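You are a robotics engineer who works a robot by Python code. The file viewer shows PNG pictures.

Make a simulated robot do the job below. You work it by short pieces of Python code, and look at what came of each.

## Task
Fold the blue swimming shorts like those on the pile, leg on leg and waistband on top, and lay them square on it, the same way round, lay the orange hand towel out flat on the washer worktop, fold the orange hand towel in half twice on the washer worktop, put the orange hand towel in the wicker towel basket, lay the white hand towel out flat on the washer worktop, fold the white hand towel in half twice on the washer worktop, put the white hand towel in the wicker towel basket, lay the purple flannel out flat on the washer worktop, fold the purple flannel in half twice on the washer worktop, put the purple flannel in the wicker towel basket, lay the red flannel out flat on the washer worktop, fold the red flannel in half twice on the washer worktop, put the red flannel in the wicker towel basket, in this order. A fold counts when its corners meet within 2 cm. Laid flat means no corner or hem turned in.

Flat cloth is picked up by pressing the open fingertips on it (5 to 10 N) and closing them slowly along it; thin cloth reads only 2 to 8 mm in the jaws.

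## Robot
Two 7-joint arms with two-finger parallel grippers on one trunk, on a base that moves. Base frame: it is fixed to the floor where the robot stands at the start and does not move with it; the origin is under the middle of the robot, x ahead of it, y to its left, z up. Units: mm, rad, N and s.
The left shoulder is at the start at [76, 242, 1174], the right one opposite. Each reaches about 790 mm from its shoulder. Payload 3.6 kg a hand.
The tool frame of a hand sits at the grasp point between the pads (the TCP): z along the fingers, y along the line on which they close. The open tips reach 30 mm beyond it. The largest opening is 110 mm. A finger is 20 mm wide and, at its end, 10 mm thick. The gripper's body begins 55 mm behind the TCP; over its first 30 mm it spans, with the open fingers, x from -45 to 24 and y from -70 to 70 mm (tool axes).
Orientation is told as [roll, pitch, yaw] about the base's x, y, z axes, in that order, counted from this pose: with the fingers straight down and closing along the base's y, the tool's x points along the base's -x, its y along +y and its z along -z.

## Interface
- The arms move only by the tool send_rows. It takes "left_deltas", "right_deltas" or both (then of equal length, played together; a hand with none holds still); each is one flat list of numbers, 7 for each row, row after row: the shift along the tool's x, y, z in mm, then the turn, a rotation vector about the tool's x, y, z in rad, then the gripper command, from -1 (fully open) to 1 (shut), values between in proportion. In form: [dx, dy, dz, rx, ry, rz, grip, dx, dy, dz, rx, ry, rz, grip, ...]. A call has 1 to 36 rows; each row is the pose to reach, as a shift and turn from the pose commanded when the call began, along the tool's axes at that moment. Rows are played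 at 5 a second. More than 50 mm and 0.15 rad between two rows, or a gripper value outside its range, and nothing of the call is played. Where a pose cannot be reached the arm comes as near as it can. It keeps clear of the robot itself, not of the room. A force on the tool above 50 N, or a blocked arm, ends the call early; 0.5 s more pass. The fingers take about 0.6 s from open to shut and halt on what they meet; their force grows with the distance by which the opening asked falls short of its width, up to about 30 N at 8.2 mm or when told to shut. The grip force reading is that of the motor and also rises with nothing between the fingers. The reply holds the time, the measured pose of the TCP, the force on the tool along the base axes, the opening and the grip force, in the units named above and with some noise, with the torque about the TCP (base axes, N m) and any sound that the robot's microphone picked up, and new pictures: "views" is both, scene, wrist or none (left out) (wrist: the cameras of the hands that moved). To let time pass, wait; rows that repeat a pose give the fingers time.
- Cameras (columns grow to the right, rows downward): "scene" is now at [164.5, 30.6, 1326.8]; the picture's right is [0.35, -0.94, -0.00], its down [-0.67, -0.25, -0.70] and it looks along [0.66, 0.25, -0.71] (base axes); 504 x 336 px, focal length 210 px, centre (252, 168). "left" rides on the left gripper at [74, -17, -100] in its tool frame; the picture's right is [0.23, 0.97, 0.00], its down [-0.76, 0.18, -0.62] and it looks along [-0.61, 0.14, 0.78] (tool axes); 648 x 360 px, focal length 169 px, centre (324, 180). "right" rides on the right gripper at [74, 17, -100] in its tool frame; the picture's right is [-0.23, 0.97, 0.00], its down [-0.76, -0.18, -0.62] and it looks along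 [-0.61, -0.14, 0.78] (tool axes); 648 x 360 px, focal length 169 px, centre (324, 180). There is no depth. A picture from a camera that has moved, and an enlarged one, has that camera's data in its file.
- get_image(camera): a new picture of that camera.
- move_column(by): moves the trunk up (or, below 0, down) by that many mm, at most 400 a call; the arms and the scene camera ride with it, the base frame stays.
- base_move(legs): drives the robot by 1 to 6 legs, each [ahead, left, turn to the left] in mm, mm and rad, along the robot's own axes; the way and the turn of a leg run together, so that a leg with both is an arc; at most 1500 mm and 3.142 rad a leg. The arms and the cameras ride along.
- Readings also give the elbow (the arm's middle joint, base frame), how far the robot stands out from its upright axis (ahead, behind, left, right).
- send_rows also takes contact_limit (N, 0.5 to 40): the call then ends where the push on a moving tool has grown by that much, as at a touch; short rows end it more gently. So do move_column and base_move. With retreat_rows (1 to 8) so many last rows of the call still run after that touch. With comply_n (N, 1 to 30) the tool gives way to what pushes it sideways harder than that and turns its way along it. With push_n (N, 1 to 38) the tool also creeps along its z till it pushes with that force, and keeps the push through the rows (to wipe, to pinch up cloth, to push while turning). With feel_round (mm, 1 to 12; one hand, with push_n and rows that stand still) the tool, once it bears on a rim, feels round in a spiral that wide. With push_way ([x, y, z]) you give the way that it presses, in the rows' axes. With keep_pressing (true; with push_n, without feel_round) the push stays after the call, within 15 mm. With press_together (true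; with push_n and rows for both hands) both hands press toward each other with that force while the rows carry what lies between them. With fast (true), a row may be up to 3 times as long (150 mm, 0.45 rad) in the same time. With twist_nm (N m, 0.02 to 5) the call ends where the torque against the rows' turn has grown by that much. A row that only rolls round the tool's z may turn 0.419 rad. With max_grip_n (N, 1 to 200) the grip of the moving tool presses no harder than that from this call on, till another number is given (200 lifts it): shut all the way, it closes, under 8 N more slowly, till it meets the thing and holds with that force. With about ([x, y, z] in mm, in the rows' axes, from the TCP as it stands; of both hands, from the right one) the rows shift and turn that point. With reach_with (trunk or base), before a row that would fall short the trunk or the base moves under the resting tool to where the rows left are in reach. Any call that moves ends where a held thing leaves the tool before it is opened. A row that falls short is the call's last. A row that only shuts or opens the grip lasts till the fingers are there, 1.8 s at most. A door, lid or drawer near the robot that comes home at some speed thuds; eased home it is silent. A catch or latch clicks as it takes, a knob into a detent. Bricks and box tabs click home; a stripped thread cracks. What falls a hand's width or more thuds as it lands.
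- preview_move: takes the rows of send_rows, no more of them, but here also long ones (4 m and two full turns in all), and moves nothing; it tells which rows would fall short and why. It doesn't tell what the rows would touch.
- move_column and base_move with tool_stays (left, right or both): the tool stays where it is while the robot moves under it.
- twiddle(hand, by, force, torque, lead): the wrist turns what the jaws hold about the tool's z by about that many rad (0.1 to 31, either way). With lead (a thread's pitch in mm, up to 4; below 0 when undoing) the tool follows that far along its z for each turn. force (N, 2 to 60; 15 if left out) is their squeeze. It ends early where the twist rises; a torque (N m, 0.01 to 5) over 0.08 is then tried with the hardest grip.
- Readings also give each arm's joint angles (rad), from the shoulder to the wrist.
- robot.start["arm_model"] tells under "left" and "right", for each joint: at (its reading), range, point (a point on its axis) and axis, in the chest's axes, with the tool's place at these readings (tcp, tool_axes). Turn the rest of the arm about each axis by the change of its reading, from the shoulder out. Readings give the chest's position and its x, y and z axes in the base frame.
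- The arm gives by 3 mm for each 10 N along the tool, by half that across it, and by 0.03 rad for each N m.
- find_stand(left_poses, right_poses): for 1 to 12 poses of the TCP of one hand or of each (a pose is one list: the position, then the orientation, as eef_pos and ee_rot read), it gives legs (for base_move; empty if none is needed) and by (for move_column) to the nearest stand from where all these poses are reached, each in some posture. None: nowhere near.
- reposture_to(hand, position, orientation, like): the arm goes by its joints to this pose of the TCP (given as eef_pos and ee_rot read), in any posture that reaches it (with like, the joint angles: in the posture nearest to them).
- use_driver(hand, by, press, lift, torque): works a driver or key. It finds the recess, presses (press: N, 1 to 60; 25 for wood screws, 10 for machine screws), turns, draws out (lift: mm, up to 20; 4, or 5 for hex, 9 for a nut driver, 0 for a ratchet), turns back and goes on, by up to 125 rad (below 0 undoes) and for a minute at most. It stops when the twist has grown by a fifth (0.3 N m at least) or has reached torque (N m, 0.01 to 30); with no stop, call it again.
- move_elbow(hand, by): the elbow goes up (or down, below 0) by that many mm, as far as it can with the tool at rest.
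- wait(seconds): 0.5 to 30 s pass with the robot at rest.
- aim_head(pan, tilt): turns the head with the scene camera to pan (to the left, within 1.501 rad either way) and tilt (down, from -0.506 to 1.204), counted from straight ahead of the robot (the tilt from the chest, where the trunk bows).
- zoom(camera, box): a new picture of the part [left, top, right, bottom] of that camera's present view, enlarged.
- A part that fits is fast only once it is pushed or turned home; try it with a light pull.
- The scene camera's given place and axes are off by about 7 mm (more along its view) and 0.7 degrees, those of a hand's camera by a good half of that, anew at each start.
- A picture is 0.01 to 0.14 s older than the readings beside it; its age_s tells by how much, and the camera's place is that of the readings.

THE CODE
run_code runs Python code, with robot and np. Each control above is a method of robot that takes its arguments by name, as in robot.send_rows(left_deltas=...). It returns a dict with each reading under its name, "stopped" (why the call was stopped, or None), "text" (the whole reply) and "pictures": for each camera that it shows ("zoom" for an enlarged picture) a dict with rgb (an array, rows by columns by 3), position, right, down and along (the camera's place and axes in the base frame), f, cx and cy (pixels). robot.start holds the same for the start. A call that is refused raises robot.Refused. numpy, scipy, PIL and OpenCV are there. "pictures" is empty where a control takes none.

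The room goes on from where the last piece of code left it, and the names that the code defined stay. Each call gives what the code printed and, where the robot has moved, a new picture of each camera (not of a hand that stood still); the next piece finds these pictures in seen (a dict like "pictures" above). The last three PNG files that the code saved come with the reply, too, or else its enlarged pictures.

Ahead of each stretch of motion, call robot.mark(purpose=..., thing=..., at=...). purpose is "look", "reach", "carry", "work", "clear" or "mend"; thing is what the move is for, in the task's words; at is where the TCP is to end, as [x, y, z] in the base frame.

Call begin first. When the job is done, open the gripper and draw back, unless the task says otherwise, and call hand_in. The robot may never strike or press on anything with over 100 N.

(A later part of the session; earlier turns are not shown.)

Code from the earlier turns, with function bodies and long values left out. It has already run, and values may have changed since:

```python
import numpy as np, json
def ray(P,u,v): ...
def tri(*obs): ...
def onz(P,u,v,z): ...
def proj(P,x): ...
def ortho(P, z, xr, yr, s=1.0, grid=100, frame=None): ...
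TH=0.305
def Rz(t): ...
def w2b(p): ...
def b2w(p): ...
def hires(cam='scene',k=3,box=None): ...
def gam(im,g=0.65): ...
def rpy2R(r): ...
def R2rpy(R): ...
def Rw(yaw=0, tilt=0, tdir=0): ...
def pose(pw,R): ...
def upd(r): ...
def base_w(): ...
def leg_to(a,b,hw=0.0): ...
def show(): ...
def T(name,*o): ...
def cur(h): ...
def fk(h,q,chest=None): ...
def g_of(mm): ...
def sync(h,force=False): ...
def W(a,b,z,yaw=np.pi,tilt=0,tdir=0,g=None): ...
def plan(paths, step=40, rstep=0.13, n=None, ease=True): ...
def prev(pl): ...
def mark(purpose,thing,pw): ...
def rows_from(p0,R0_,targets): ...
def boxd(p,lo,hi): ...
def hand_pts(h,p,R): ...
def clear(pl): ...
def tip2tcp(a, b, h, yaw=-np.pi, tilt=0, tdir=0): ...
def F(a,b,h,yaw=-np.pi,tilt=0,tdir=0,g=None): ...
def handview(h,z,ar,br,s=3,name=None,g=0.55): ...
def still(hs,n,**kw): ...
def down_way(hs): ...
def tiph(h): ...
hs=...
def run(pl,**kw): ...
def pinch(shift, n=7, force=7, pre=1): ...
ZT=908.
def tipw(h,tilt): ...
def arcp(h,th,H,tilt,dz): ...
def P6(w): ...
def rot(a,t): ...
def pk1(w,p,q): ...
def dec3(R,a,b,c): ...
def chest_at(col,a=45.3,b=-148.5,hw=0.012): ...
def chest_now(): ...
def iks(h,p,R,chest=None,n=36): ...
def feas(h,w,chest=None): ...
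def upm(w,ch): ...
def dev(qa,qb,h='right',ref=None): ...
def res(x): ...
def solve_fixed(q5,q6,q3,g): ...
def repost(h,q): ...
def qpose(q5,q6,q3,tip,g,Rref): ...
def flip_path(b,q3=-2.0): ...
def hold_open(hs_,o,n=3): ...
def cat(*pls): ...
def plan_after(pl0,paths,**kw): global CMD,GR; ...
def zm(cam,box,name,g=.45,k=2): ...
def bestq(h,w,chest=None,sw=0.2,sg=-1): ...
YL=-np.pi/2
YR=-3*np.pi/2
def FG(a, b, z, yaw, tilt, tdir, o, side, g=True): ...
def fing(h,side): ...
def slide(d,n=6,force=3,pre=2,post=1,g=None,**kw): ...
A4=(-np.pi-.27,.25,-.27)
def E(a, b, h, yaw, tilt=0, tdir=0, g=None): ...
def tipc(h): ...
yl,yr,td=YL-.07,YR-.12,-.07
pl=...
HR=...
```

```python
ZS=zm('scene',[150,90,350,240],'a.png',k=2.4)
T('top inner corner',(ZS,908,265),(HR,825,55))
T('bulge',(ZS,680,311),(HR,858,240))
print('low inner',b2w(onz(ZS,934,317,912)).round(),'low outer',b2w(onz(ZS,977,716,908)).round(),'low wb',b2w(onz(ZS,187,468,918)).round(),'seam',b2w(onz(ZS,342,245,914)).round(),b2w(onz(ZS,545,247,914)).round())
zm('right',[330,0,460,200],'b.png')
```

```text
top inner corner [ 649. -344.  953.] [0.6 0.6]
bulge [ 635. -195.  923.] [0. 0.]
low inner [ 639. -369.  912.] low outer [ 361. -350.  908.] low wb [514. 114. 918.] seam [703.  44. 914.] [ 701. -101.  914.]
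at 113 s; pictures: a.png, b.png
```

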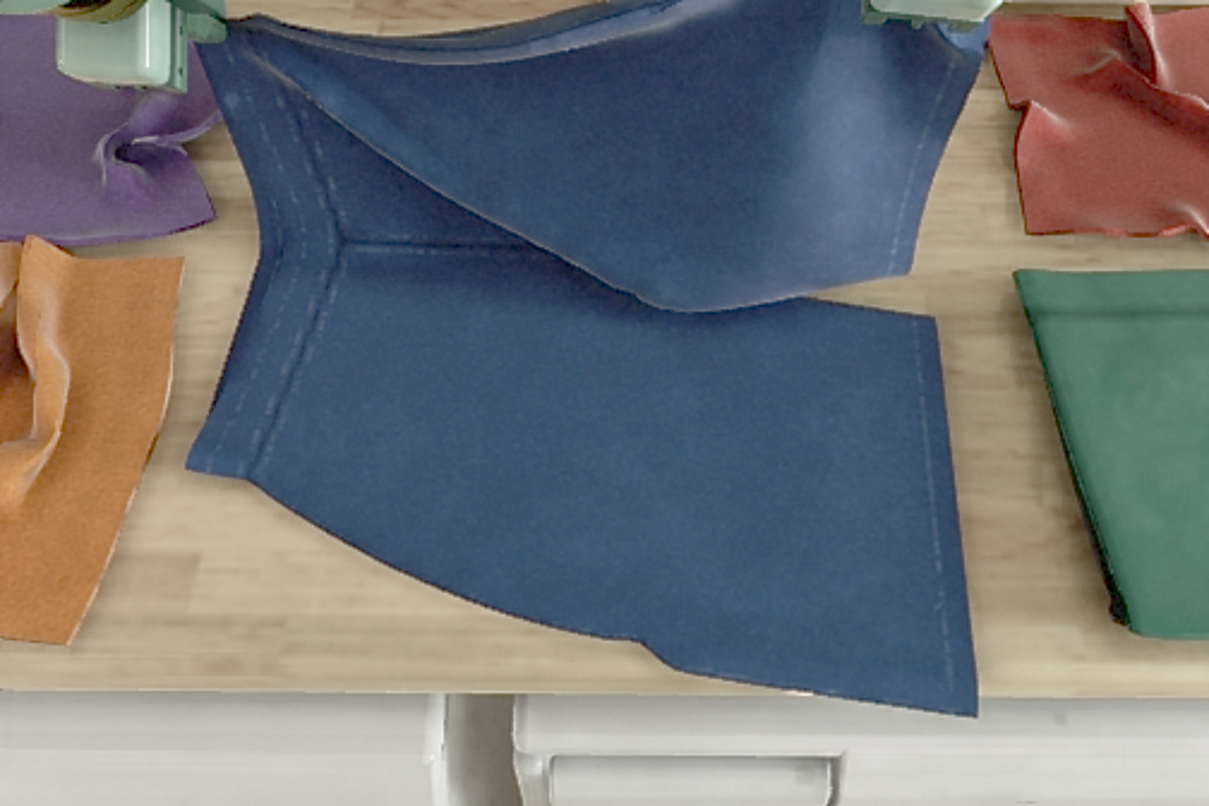

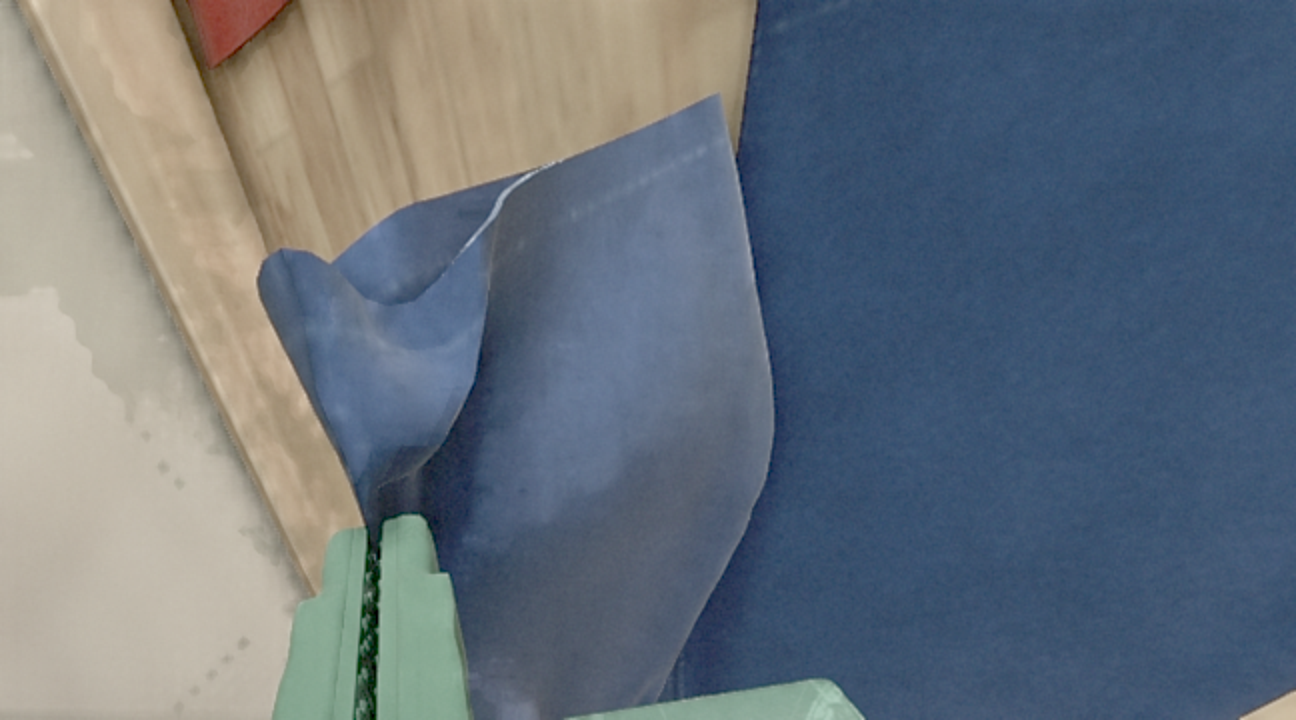

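```python
pl=plan({'left':[E(700,92,180,yl,.7,td)],'right':[E(642,-297,311,yr,.72,td)]},step=12)
if prev(pl) and clear(pl):
    run(pl);show()
    ZS=zm('scene',[150,90,350,240],'a.png',k=2.4);ZR=zm('right',[280,0,640,200],'b.png')
```

```text
4 rows: every row is in reach
clearances {('left', 'knobs'): 53, ('right', 'cupboard'): 29}
t 113.8 stopped None base [ 5.35040e+01 -1.52401e+02 -1.00000e-03] chest [  63. -151. 1379.] pitch 0.031 travel [-489.0, 274.0]
left [ 680.9   93.9 1110.7] z [ 0.64 -0.05 -0.76] y [ 0.76 -0.05  0.64] F [-0.3 -1.3 -0.4] open 3.1 gf 30.0 elb [ 328.  271. 1306.] q [1.306, 0.709, -1.501, 1.429, 1.122, -1.051, -0.408]
right [ 623.1 -296.1 1239.5] z [ 0.66 -0.04 -0.75] y [-0.75  0.11 -0.66] F [ 0.1  1.  -1.1] open 2.3 gf 29.7 elb [ 357. -541. 1398.] q [1.681, 0.585, -1.662, 1.754, 1.382, -1.55, 0.291]
at 115 s; pictures: scene, right, left, a.png, b.png
```

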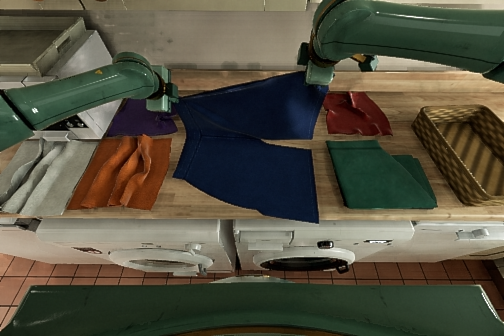

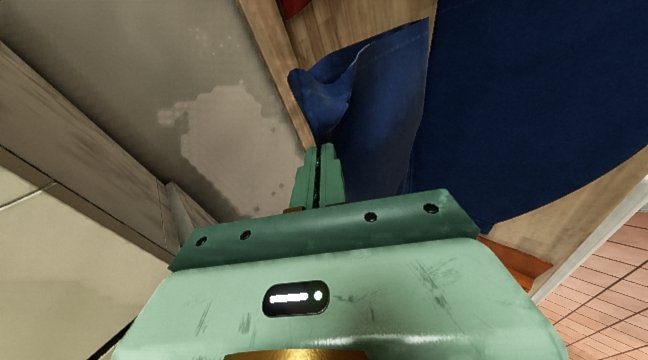

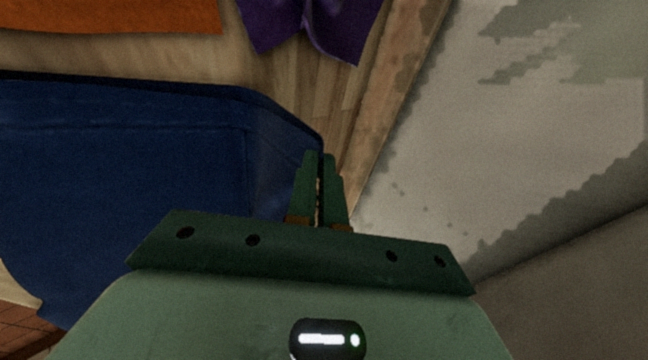

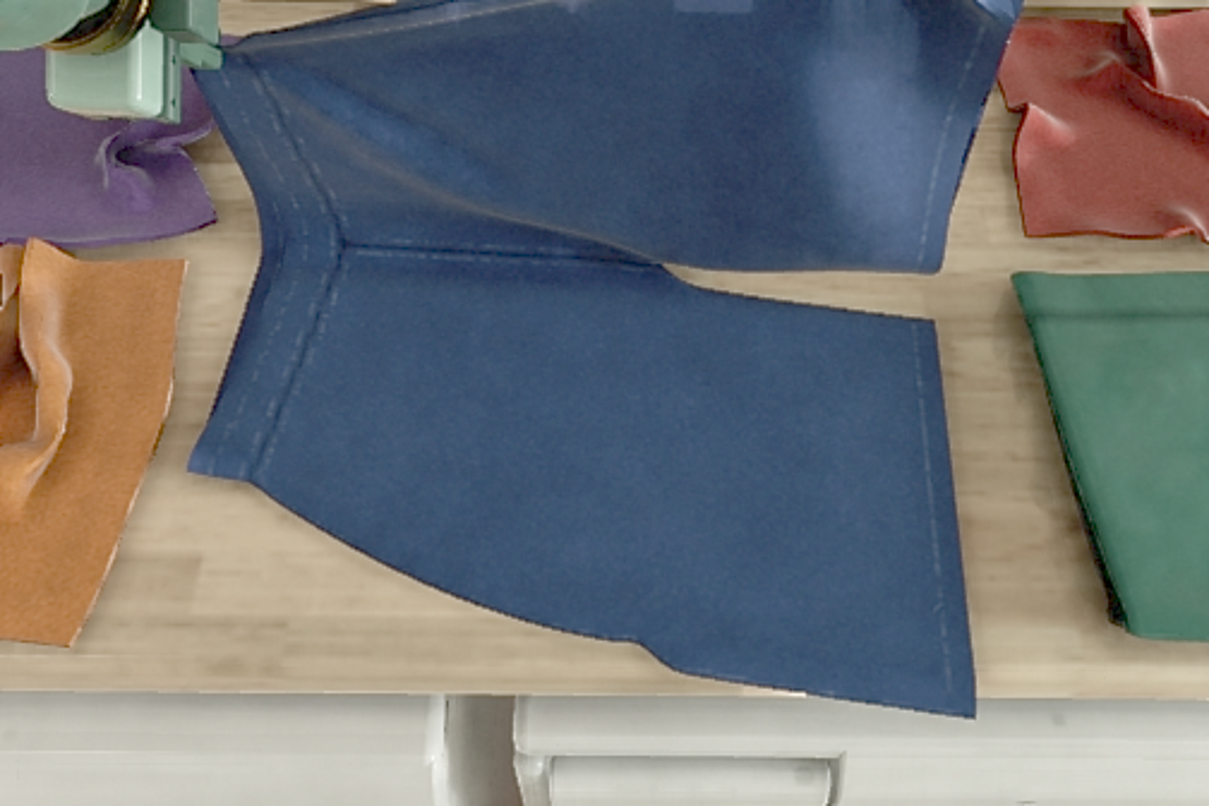

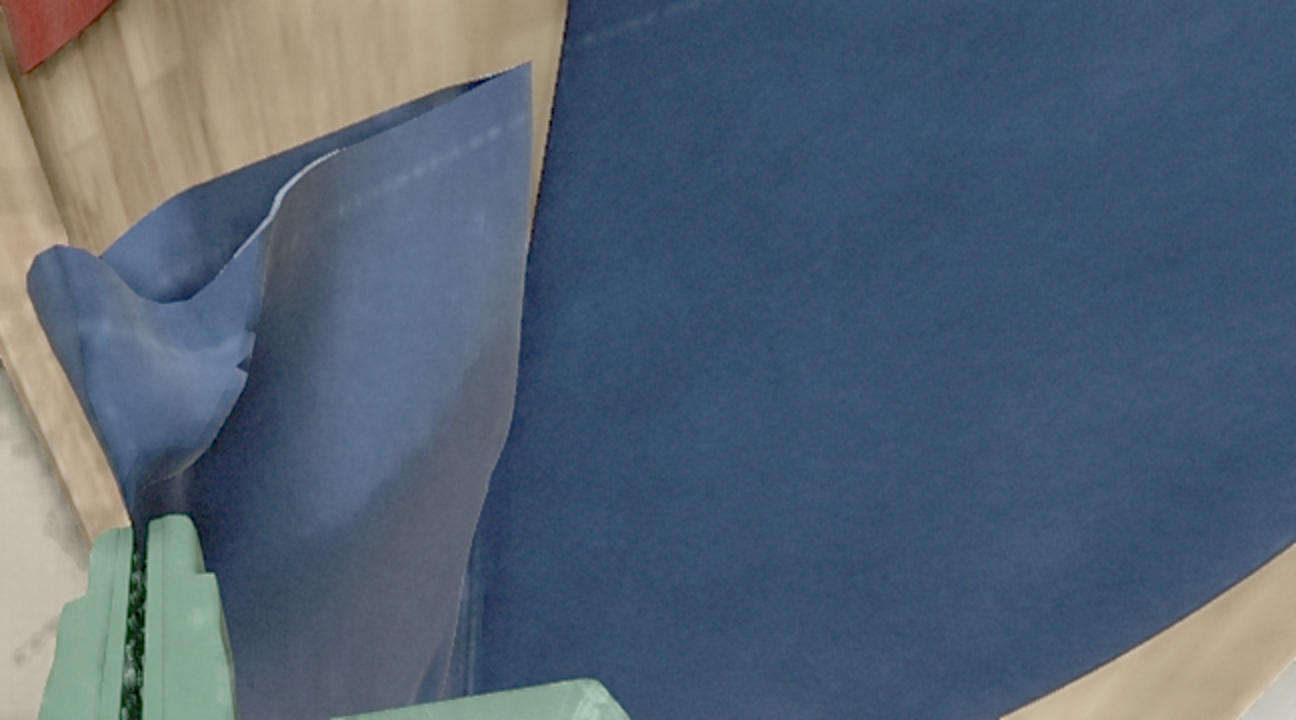

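```python
T('top inner corner',(ZS,938,272),(ZR,531,62))
pl=plan({'left':[E(682,94,152,yl,.7,td),E(664,95,122,yl,.72,td)],'right':[E(642,-297,280,yr,.72,td),E(632,-296,248,yr,.72,td)]},step=14)
if prev(pl) and clear(pl):
    run(pl);show()
    ZS=zm('scene',[150,90,350,240],'a.png',k=2.4);ZR=zm('right',[230,0,590,200],'b.png')
```

```text
top inner corner [ 641. -360.  959.] [1.7 1.7]
7 rows: every row is in reach
clearances {('right', 'cupboard'): 29}
t 117.1 stopped None base [ 5.34740e+01 -1.52496e+02 -1.00000e-03] chest [  63. -151. 1379.] pitch 0.031 travel [-489.0, 274.0]
left [ 645.1   97.4 1052.5] z [ 0.66 -0.05 -0.75] y [ 0.75 -0.05  0.66] F [-0.1 -0.7 -0.3] open 3.1 gf 29.8 elb [ 307.  285. 1277.] q [1.168, 0.763, -1.513, 1.525, 0.902, -0.977, -0.278]
right [ 613.1 -295.1 1177.3] z [ 0.66 -0.04 -0.75] y [-0.75  0.11 -0.66] F [ 0.2  0.5 -0.8] open 2.3 gf 29.8 elb [ 357. -542. 1364.] q [1.562, 0.586, -1.705, 1.78, 1.22, -1.494, 0.356]
at 118 s; pictures: scene, right, left, a.png, b.png
```

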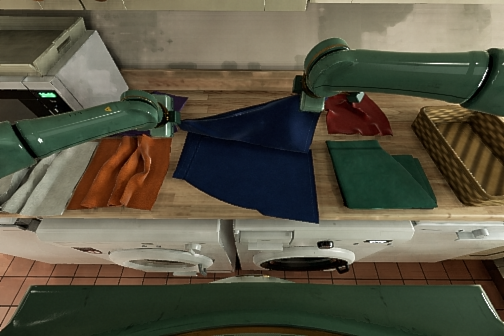

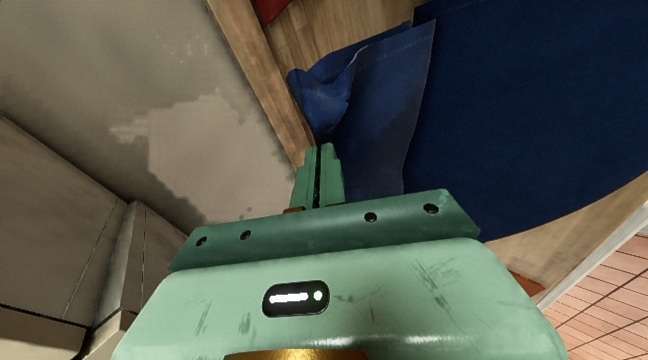

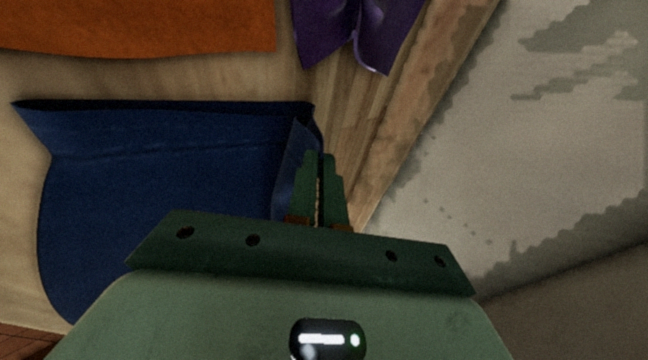

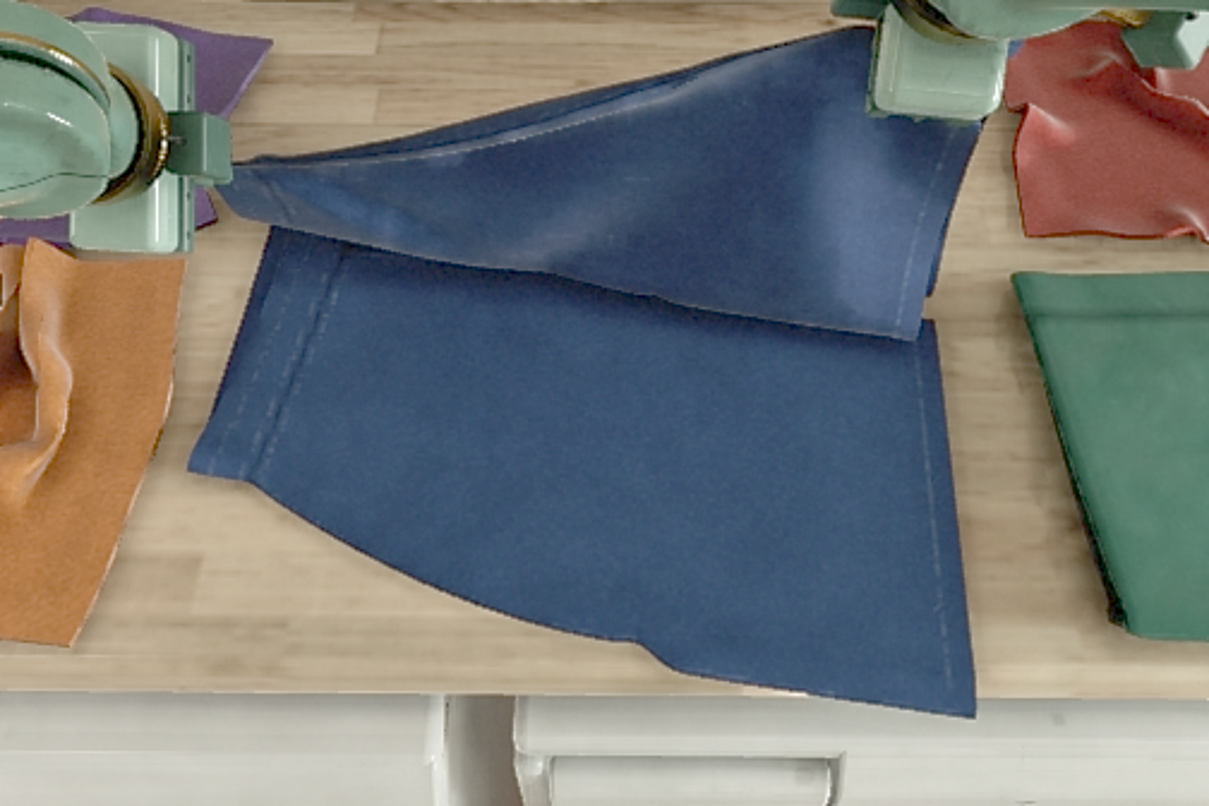

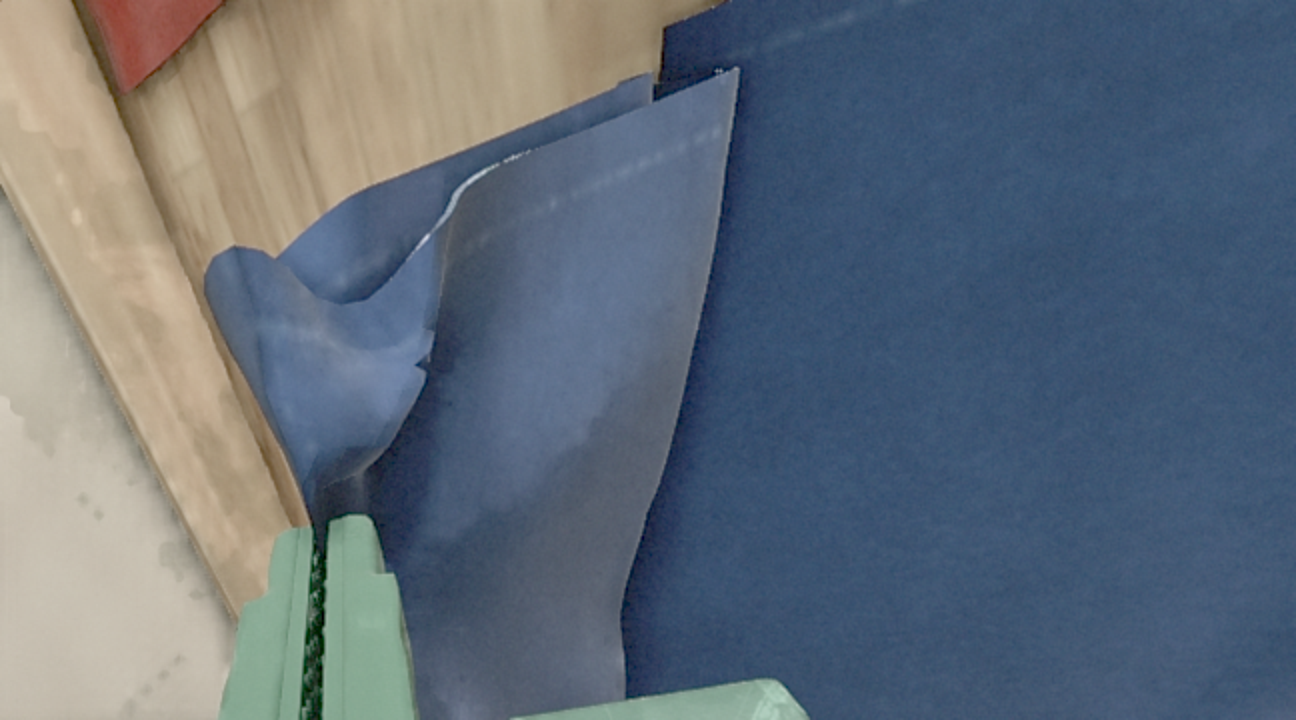

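```python
pl=plan({'left':[E(676,95,142,yl,.72,td),E(700,94,146,yl,.75,td),E(684,94,126,yl,.75,td),E(656,96,106,yl,.75,td)],
         'right':[E(650,-298,270,yr,.8,td),E(694,-303,272,yr,.9,td),E(676,-301,250,yr,.85,td),E(640,-298,226,yr,.78,td)]},step=14)
if prev(pl) and clear(pl):
    run(pl);show()
    ZS=zm('scene',[150,90,350,240],'a.png',k=2.4);ZR=zm('right',[230,0,590,200],'b.png')
```

```text
12 rows: every row is in reach
clearances {('right', 'cupboard'): 24}
t 121.1 stopped None base [ 5.35040e+01 -1.52401e+02 -1.00000e-03] chest [  63. -151. 1377.] pitch 0.031 travel [-489.0, 274.0]
left [ 636.1   98.6 1036.1] z [ 0.68 -0.05 -0.73] y [ 0.73 -0.05  0.68] F [-0.1 -1.1 -0.3] open 3.1 gf 29.7 elb [ 297.  288. 1263.] q [1.107, 0.777, -1.492, 1.552, 0.796, -0.953, -0.227]
right [ 619.9 -296.5 1154.3] z [ 0.7  -0.05 -0.71] y [-0.7   0.09 -0.71] F [ 0.1  0.3 -0.7] open 2.3 gf 30.7 elb [ 356. -540. 1347.] q [1.51, 0.581, -1.73, 1.766, 1.072, -1.45, 0.386]
at 122 s; pictures: scene, right, left, a.png, b.png
```

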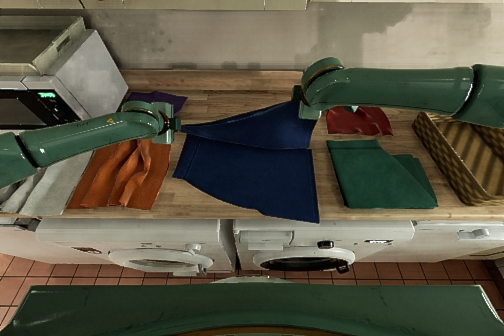

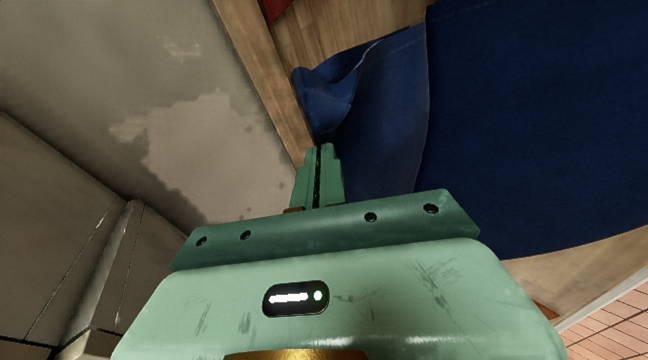

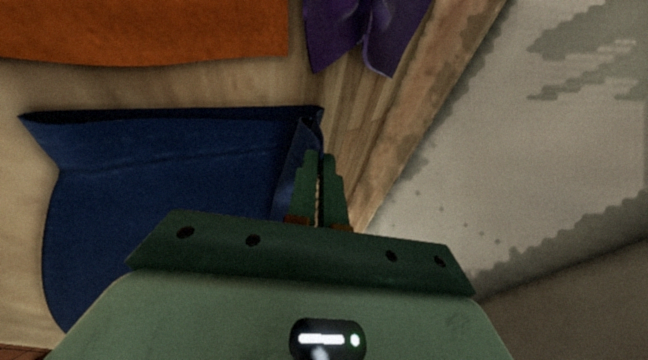

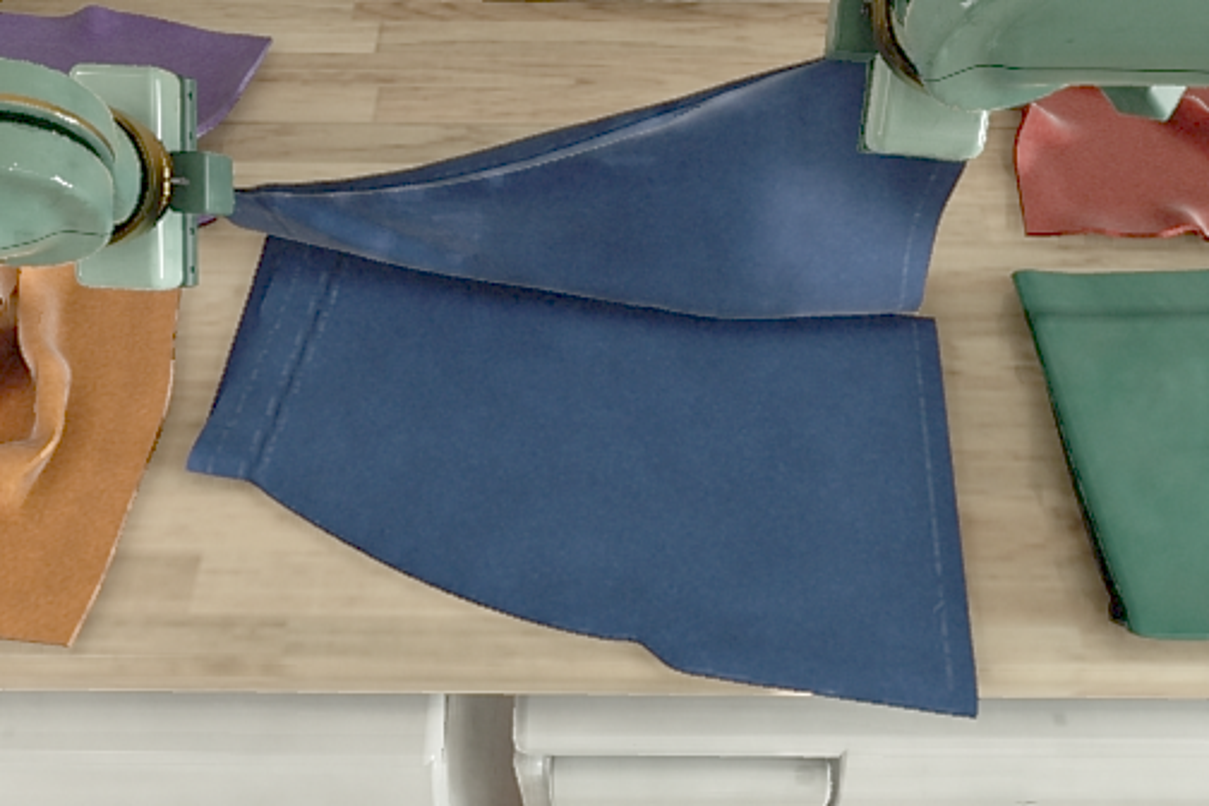

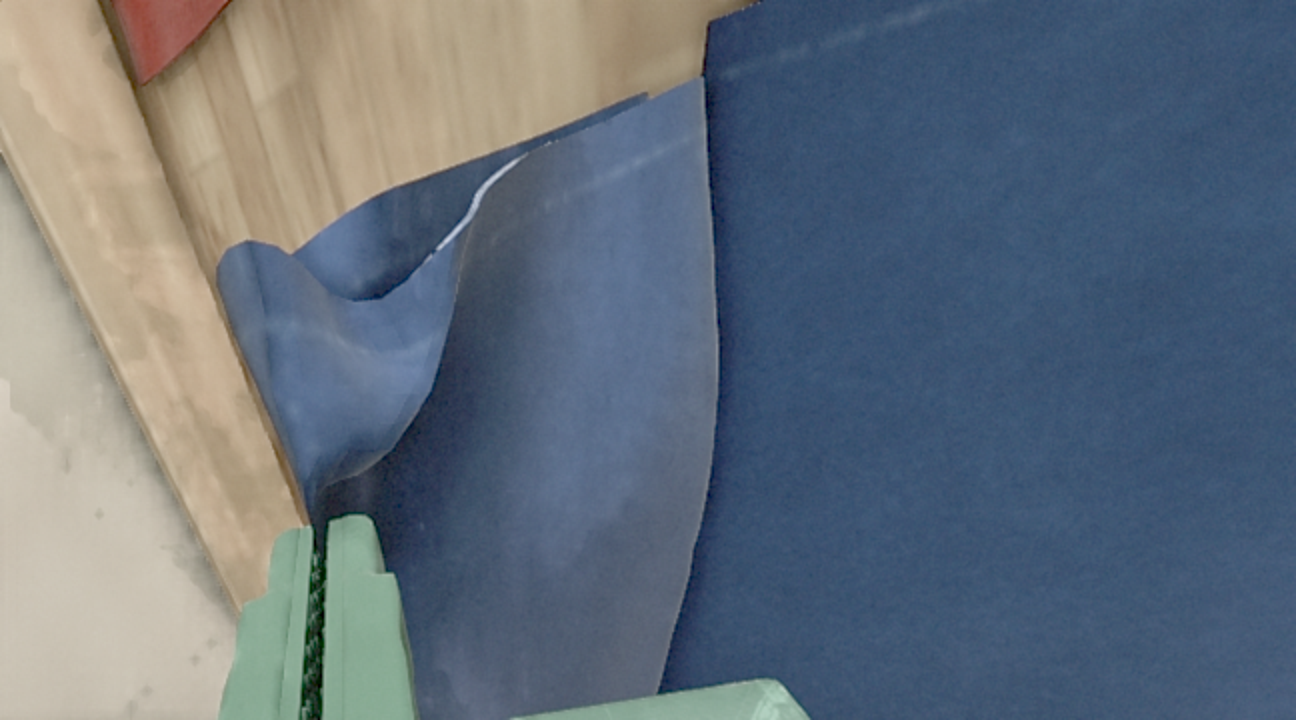

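```python
pl=plan({'left':[E(632,98,92,yl,.75,td),E(598,100,70,yl,.75,td),E(562,102,45,yl,.75,td),E(540,103,28,yl,.75,td)],
         'right':[E(596,-297,198,yr,.75,td),E(530,-296,150,yr,.75,td),E(450,-290,85,yr,.75,td),E(394,-282,30,yr,.75,td)]},step=24)
if prev(pl) and clear(pl):
    mark('mend','blue swimming shorts',b2w(pl['right'][-1][0]));run(pl);show();print(tipc('left'),tipc('right'))
    H6=hires(k=4,box=[140,120,340,240]);gam(ortho(H6,918,(300,740),(-420,180),2.2,frame=w2b,grid=50),.45).save('a.png')
    HR=hires('right',2);gam(HR['rgb'],.45).save('b.png');HL=hires('left',2);gam(HL['rgb'],.45).save('c.png')
```

```text
15 rows: every row is in reach
clearances {}
t 125.4 stopped None base [ 5.34740e+01 -1.52496e+02 -1.00000e-03] chest [  63. -151. 1376.] pitch 0.032 travel [-489.0, 274.0]
left [520.  104.9 958.3] z [ 0.68 -0.06 -0.73] y [ 0.73 -0.05  0.68] F [-0.2 -1.  -0.2] open 3.1 gf 30.1 elb [ 234.  321. 1228.] q [0.82, 0.922, -1.506, 1.815, 0.393, -0.988, 0.096]
right [ 374.  -280.8  958. ] z [ 0.68 -0.04 -0.73] y [-0.72  0.1  -0.68] F [ 0.8  0.7 -0.1] open 2.3 gf 30.0 elb [ 298. -538. 1201.] q [0.97, 0.562, -2.033, 2.122, 0.567, -1.922, 1.11]
[540.3 103.2  28.3] [ 394.6 -282.1   28.1]
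at 126 s; pictures: scene, right, left, a.png, b.png, c.png
```

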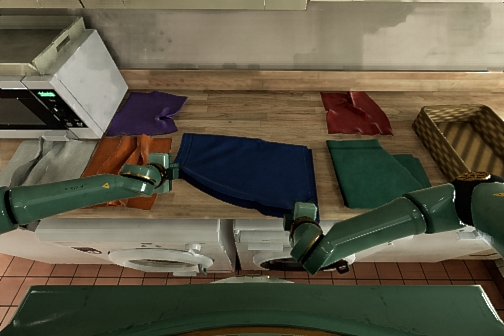

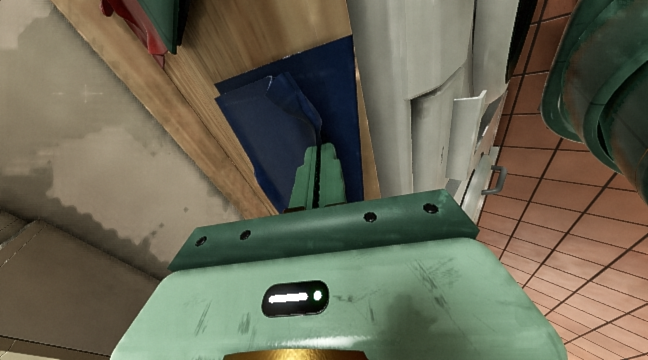

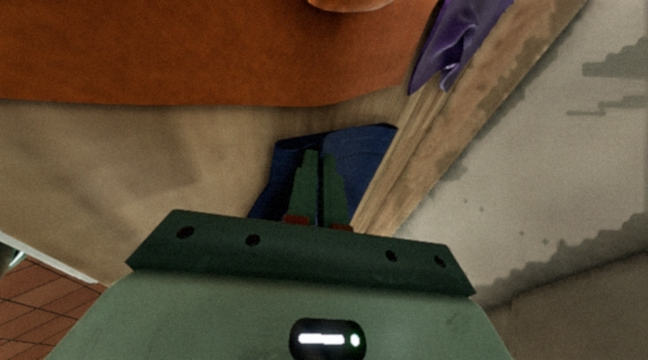

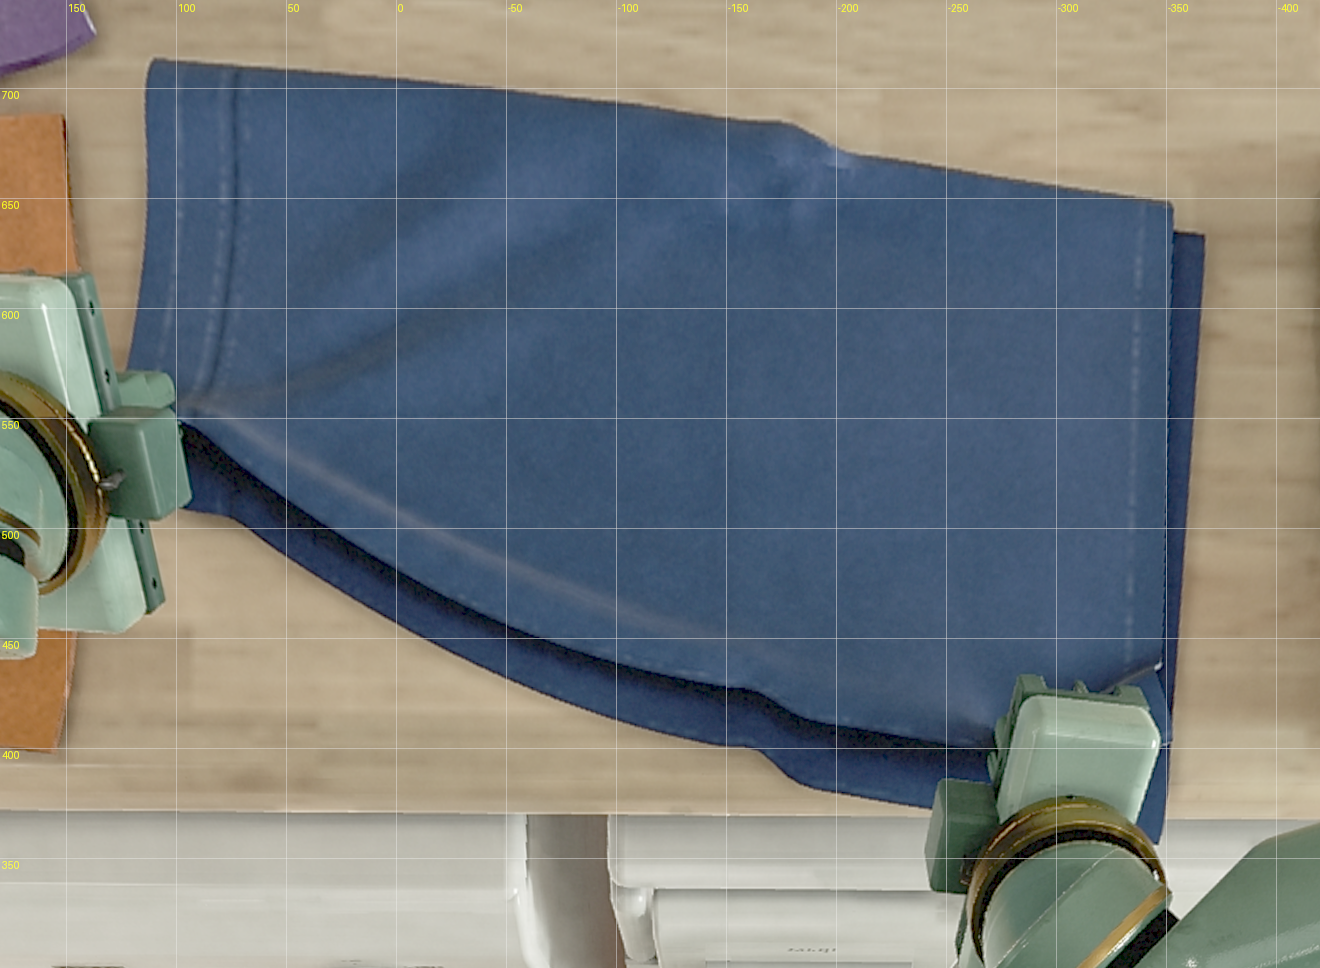

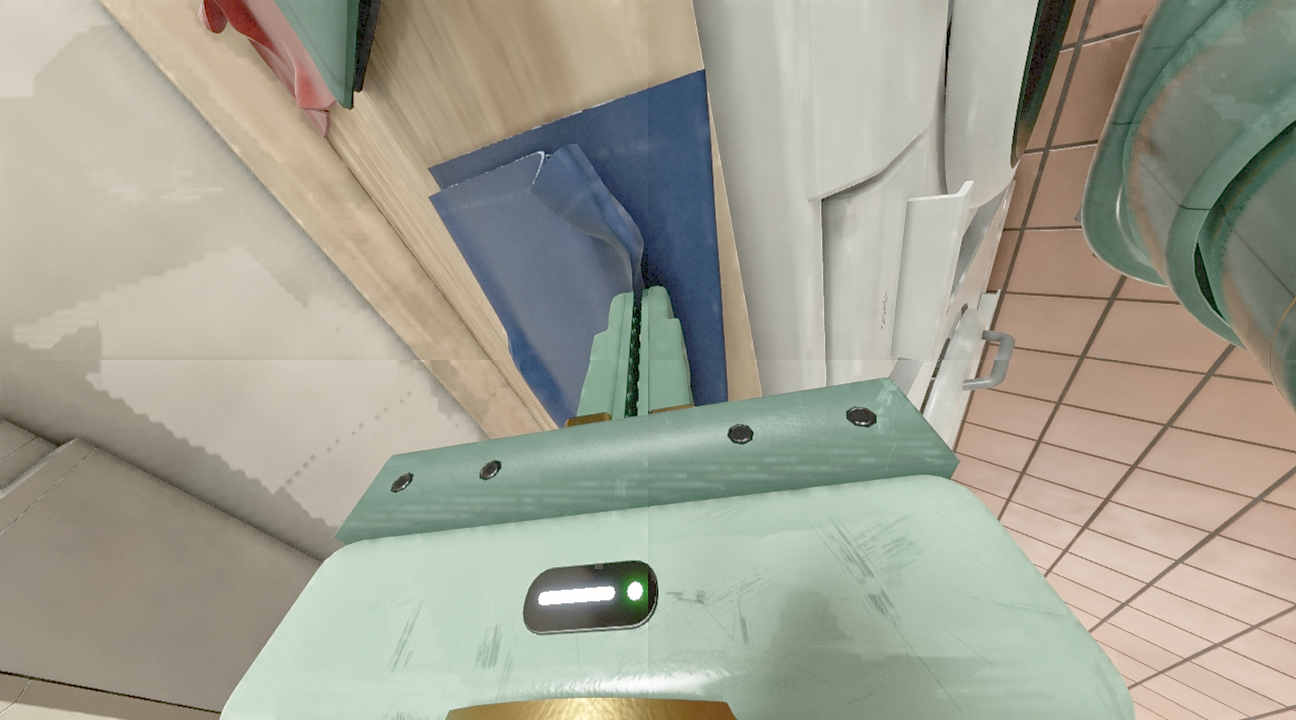

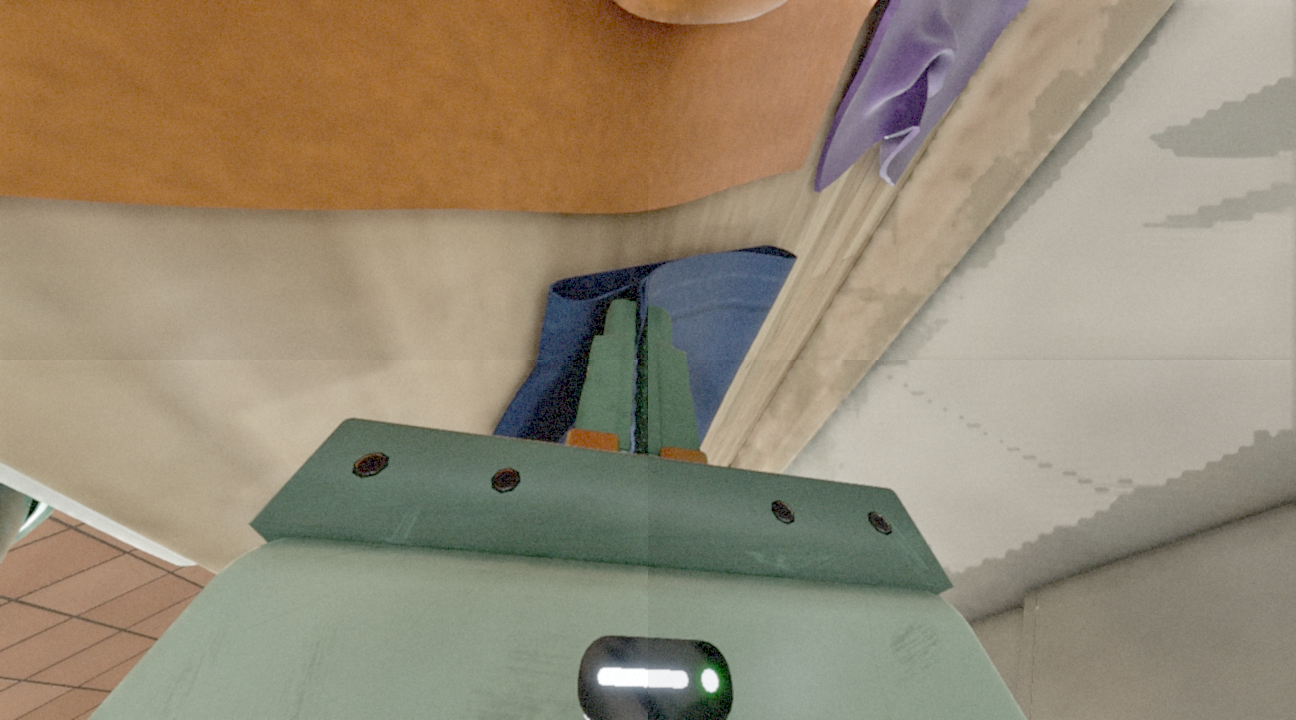

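```python
def back_off(h,p,R,d,g): return (p-R[:,2]*d,R,g)
p0_=plan({'left':[E(531,98,21,yl,.75,td)],'right':[E(376,-289,20,yr,.75,td)]},n=4)
p1={h:p0_[h]+[(p0_[h][-1][0],p0_[h][-1][1],g_of(22))]+[back_off(h,*p0_[h][-1][:2],d,g_of(22)) for d in(8,22)] for h in hs}
pl=plan_after(p1,{'left':[E(490,125,85,yl,.55,td,g=30),E(490,150,130,yl,.3,td,g=40)],'right':[E(335,-320,85,yr,.5,td,g=30),E(365,-385,130,yr,.15,td,g=40)]},step=35)
if prev(pl) and clear(pl):
    mark('clear','blue swimming shorts',b2w(pl['right'][-1][0]));run(pl);show()
    H6=hires(k=4,box=[140,120,340,240]);gam(ortho(H6,918,(300,740),(-420,180),2.2,frame=w2b,grid=50),.45).save('a.png')
    HR=hires('right',3);gam(HR['rgb'][200:800,400:1400],.45).save('b.png');HL=hires('left',3);gam(HL['rgb'][200:800,500:1500],.45).save('c.png')
```

```text
14 rows: every row is in reach
clearances {}
t 129.0 stopped None base [ 5.35040e+01 -1.52401e+02 -1.00000e-03] chest [  63. -151. 1377.] pitch 0.031 travel [-489.0, 274.0]
left [ 481.3  150.9 1066.9] z [ 0.3  -0.03 -0.95] y [ 0.95 -0.07  0.3 ] F [ 0.1 -0.1 -0.2] open 40.4 gf 0.2 elb [ 229.  360. 1311.] q [1.161, 1.127, -1.471, 2.012, 1.429, -1.398, -0.271]
right [ 361.4 -385.2 1066.2] z [ 0.15 -0.01 -0.99] y [-0.98  0.12 -0.15] F [-0.  -0.1  0.1] open 40.5 gf 0.1 elb [ 250. -652. 1325.] q [1.342, 1.066, -1.787, 2.375, 1.478, -1.6, 0.426]
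at 129 s; pictures: scene, right, left, a.png, b.png, c.png
```

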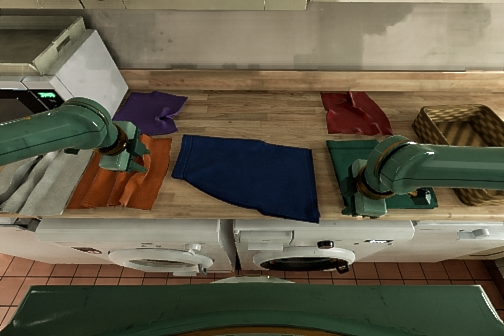

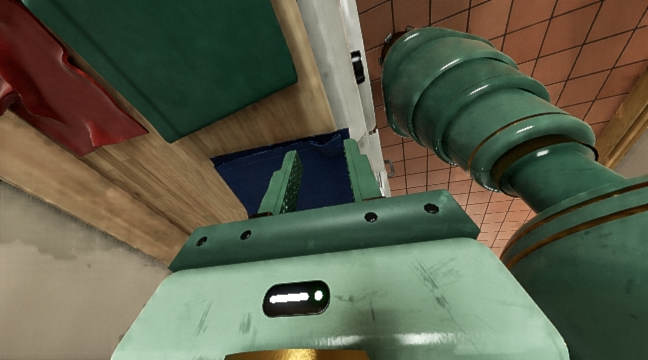

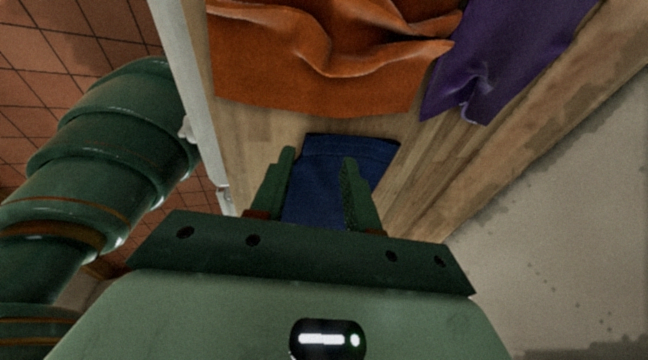

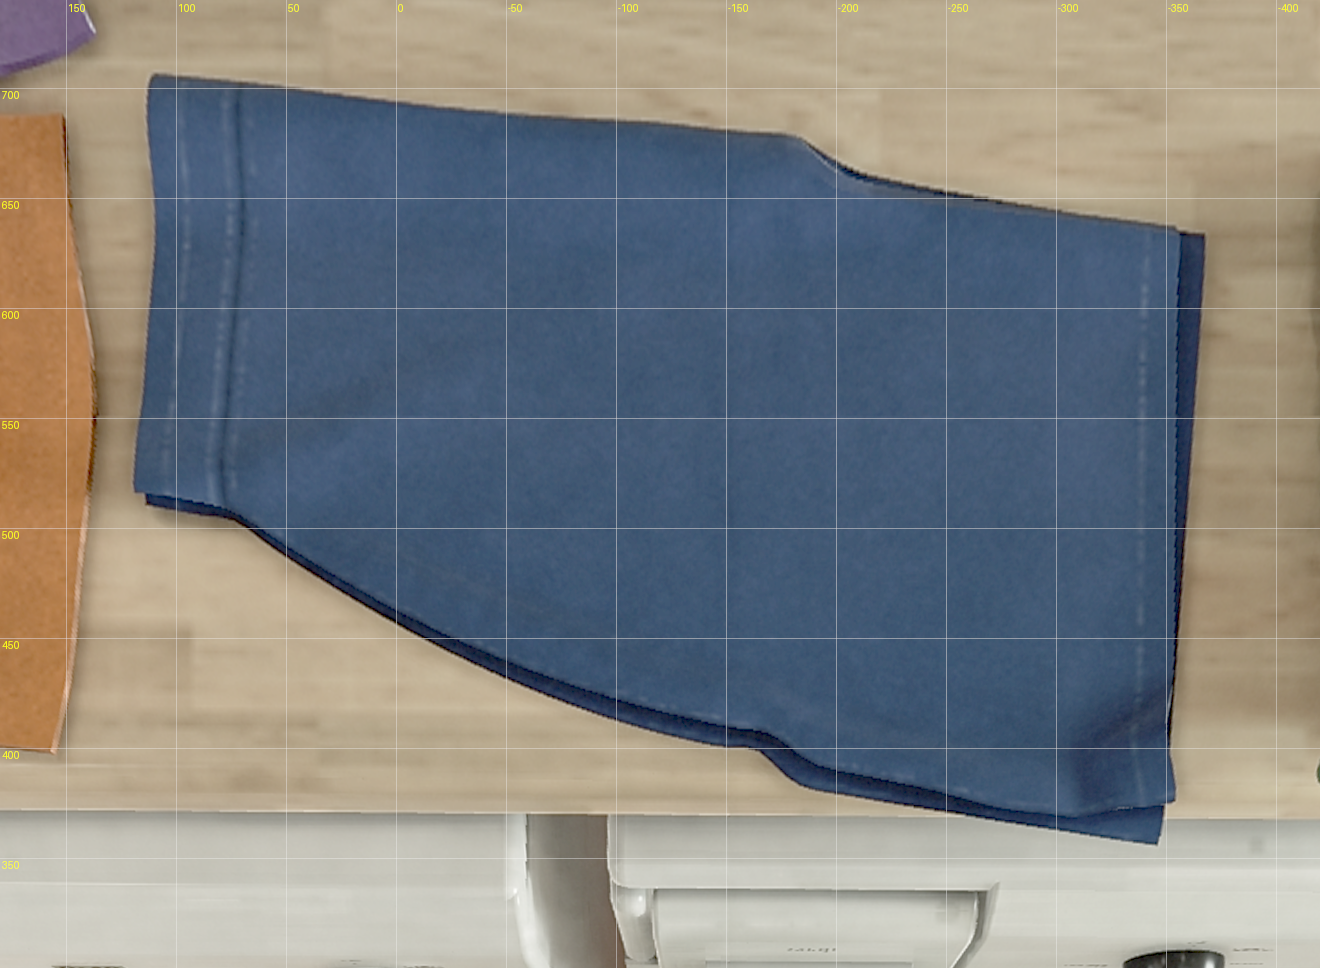

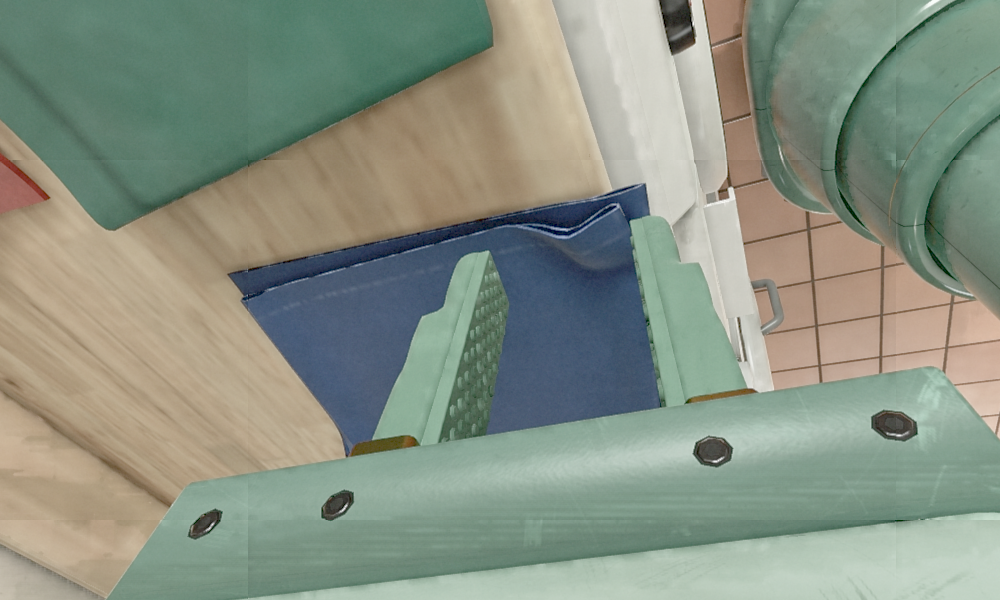

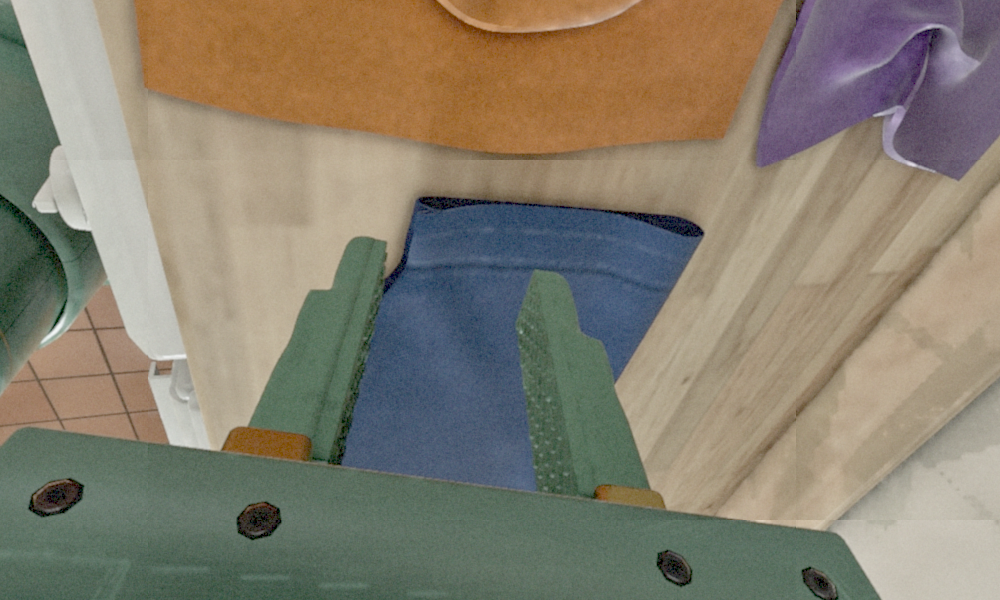

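```python
pl=plan({'right':[E(385,-350,75,yr,0,0,g=4),E(398,-334,38,yr,0,0,g=4)],'left':[E(560,115,120,YL+.8,.1,td,g=40),E(608,92,110,-.07,0,0,g=40)]},step=35)
if prev(pl) and clear(pl):
    mark('work','blue swimming shorts',[388,-334,945]);run(pl)
    pl=plan({'right':[E(386,-335,8,yr,0,0,g=4)]},n=5,ease=False)
    run(pl,contact_limit=3);print(tipc('right'))
    pl=plan({'right':[E(386,-337,50,yr,0,0,g=10),E(380,-460,170,yr,0,0,g=40)]})
    run(pl);show()
    H6=hires(k=4,box=[140,120,340,240]);gam(ortho(H6,918,(300,740),(-420,180),2.2,frame=w2b,grid=50),.45).save('a.png')
    HL=hires('left',2);gam(ortho(HL,918,(440,760),(-100,200),2.5,frame=w2b,grid=50),.45).save('b.png')
```

```text
14 rows: every row is in reach
clearances {('left', 'knobs'): 55, ('left', 'cupboard'): 57}
STOPPED stopped in row 5 (right hand): the force on the tool changed by as much as was asked; the commanded pose now lies on the row's line, as far along as the tool got
[ 388.9 -335.3   11.7]
t 136.2 stopped None base [ 5.35040e+01 -1.52401e+02 -1.00000e-03] chest [  63. -151. 1376.] pitch 0.032 travel [-490.0, 273.0]
left [ 608.2   92.6 1048. ] z [-0. -0. -1.] y [ 0.07  1.   -0.  ] F [-0.1 -0.1 -0.1] open 40.4 gf 0.1 elb [ 356.  223. 1300.] q [1.325, 0.531, -1.529, 1.093, 1.899, -1.641, 0.995]
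right [ 380.8 -461.2 1107.7] z [ 0.  0. -1.] y [-0.99  0.12 -0.  ] F [0.2 0.  0. ] open 40.9 gf 0.0 elb [ 200. -683. 1355.] q [1.452, 1.267, -1.693, 2.236, 1.869, -1.66, 0.033]
at 136 s; pictures: scene, right, left, a.png, b.png
```

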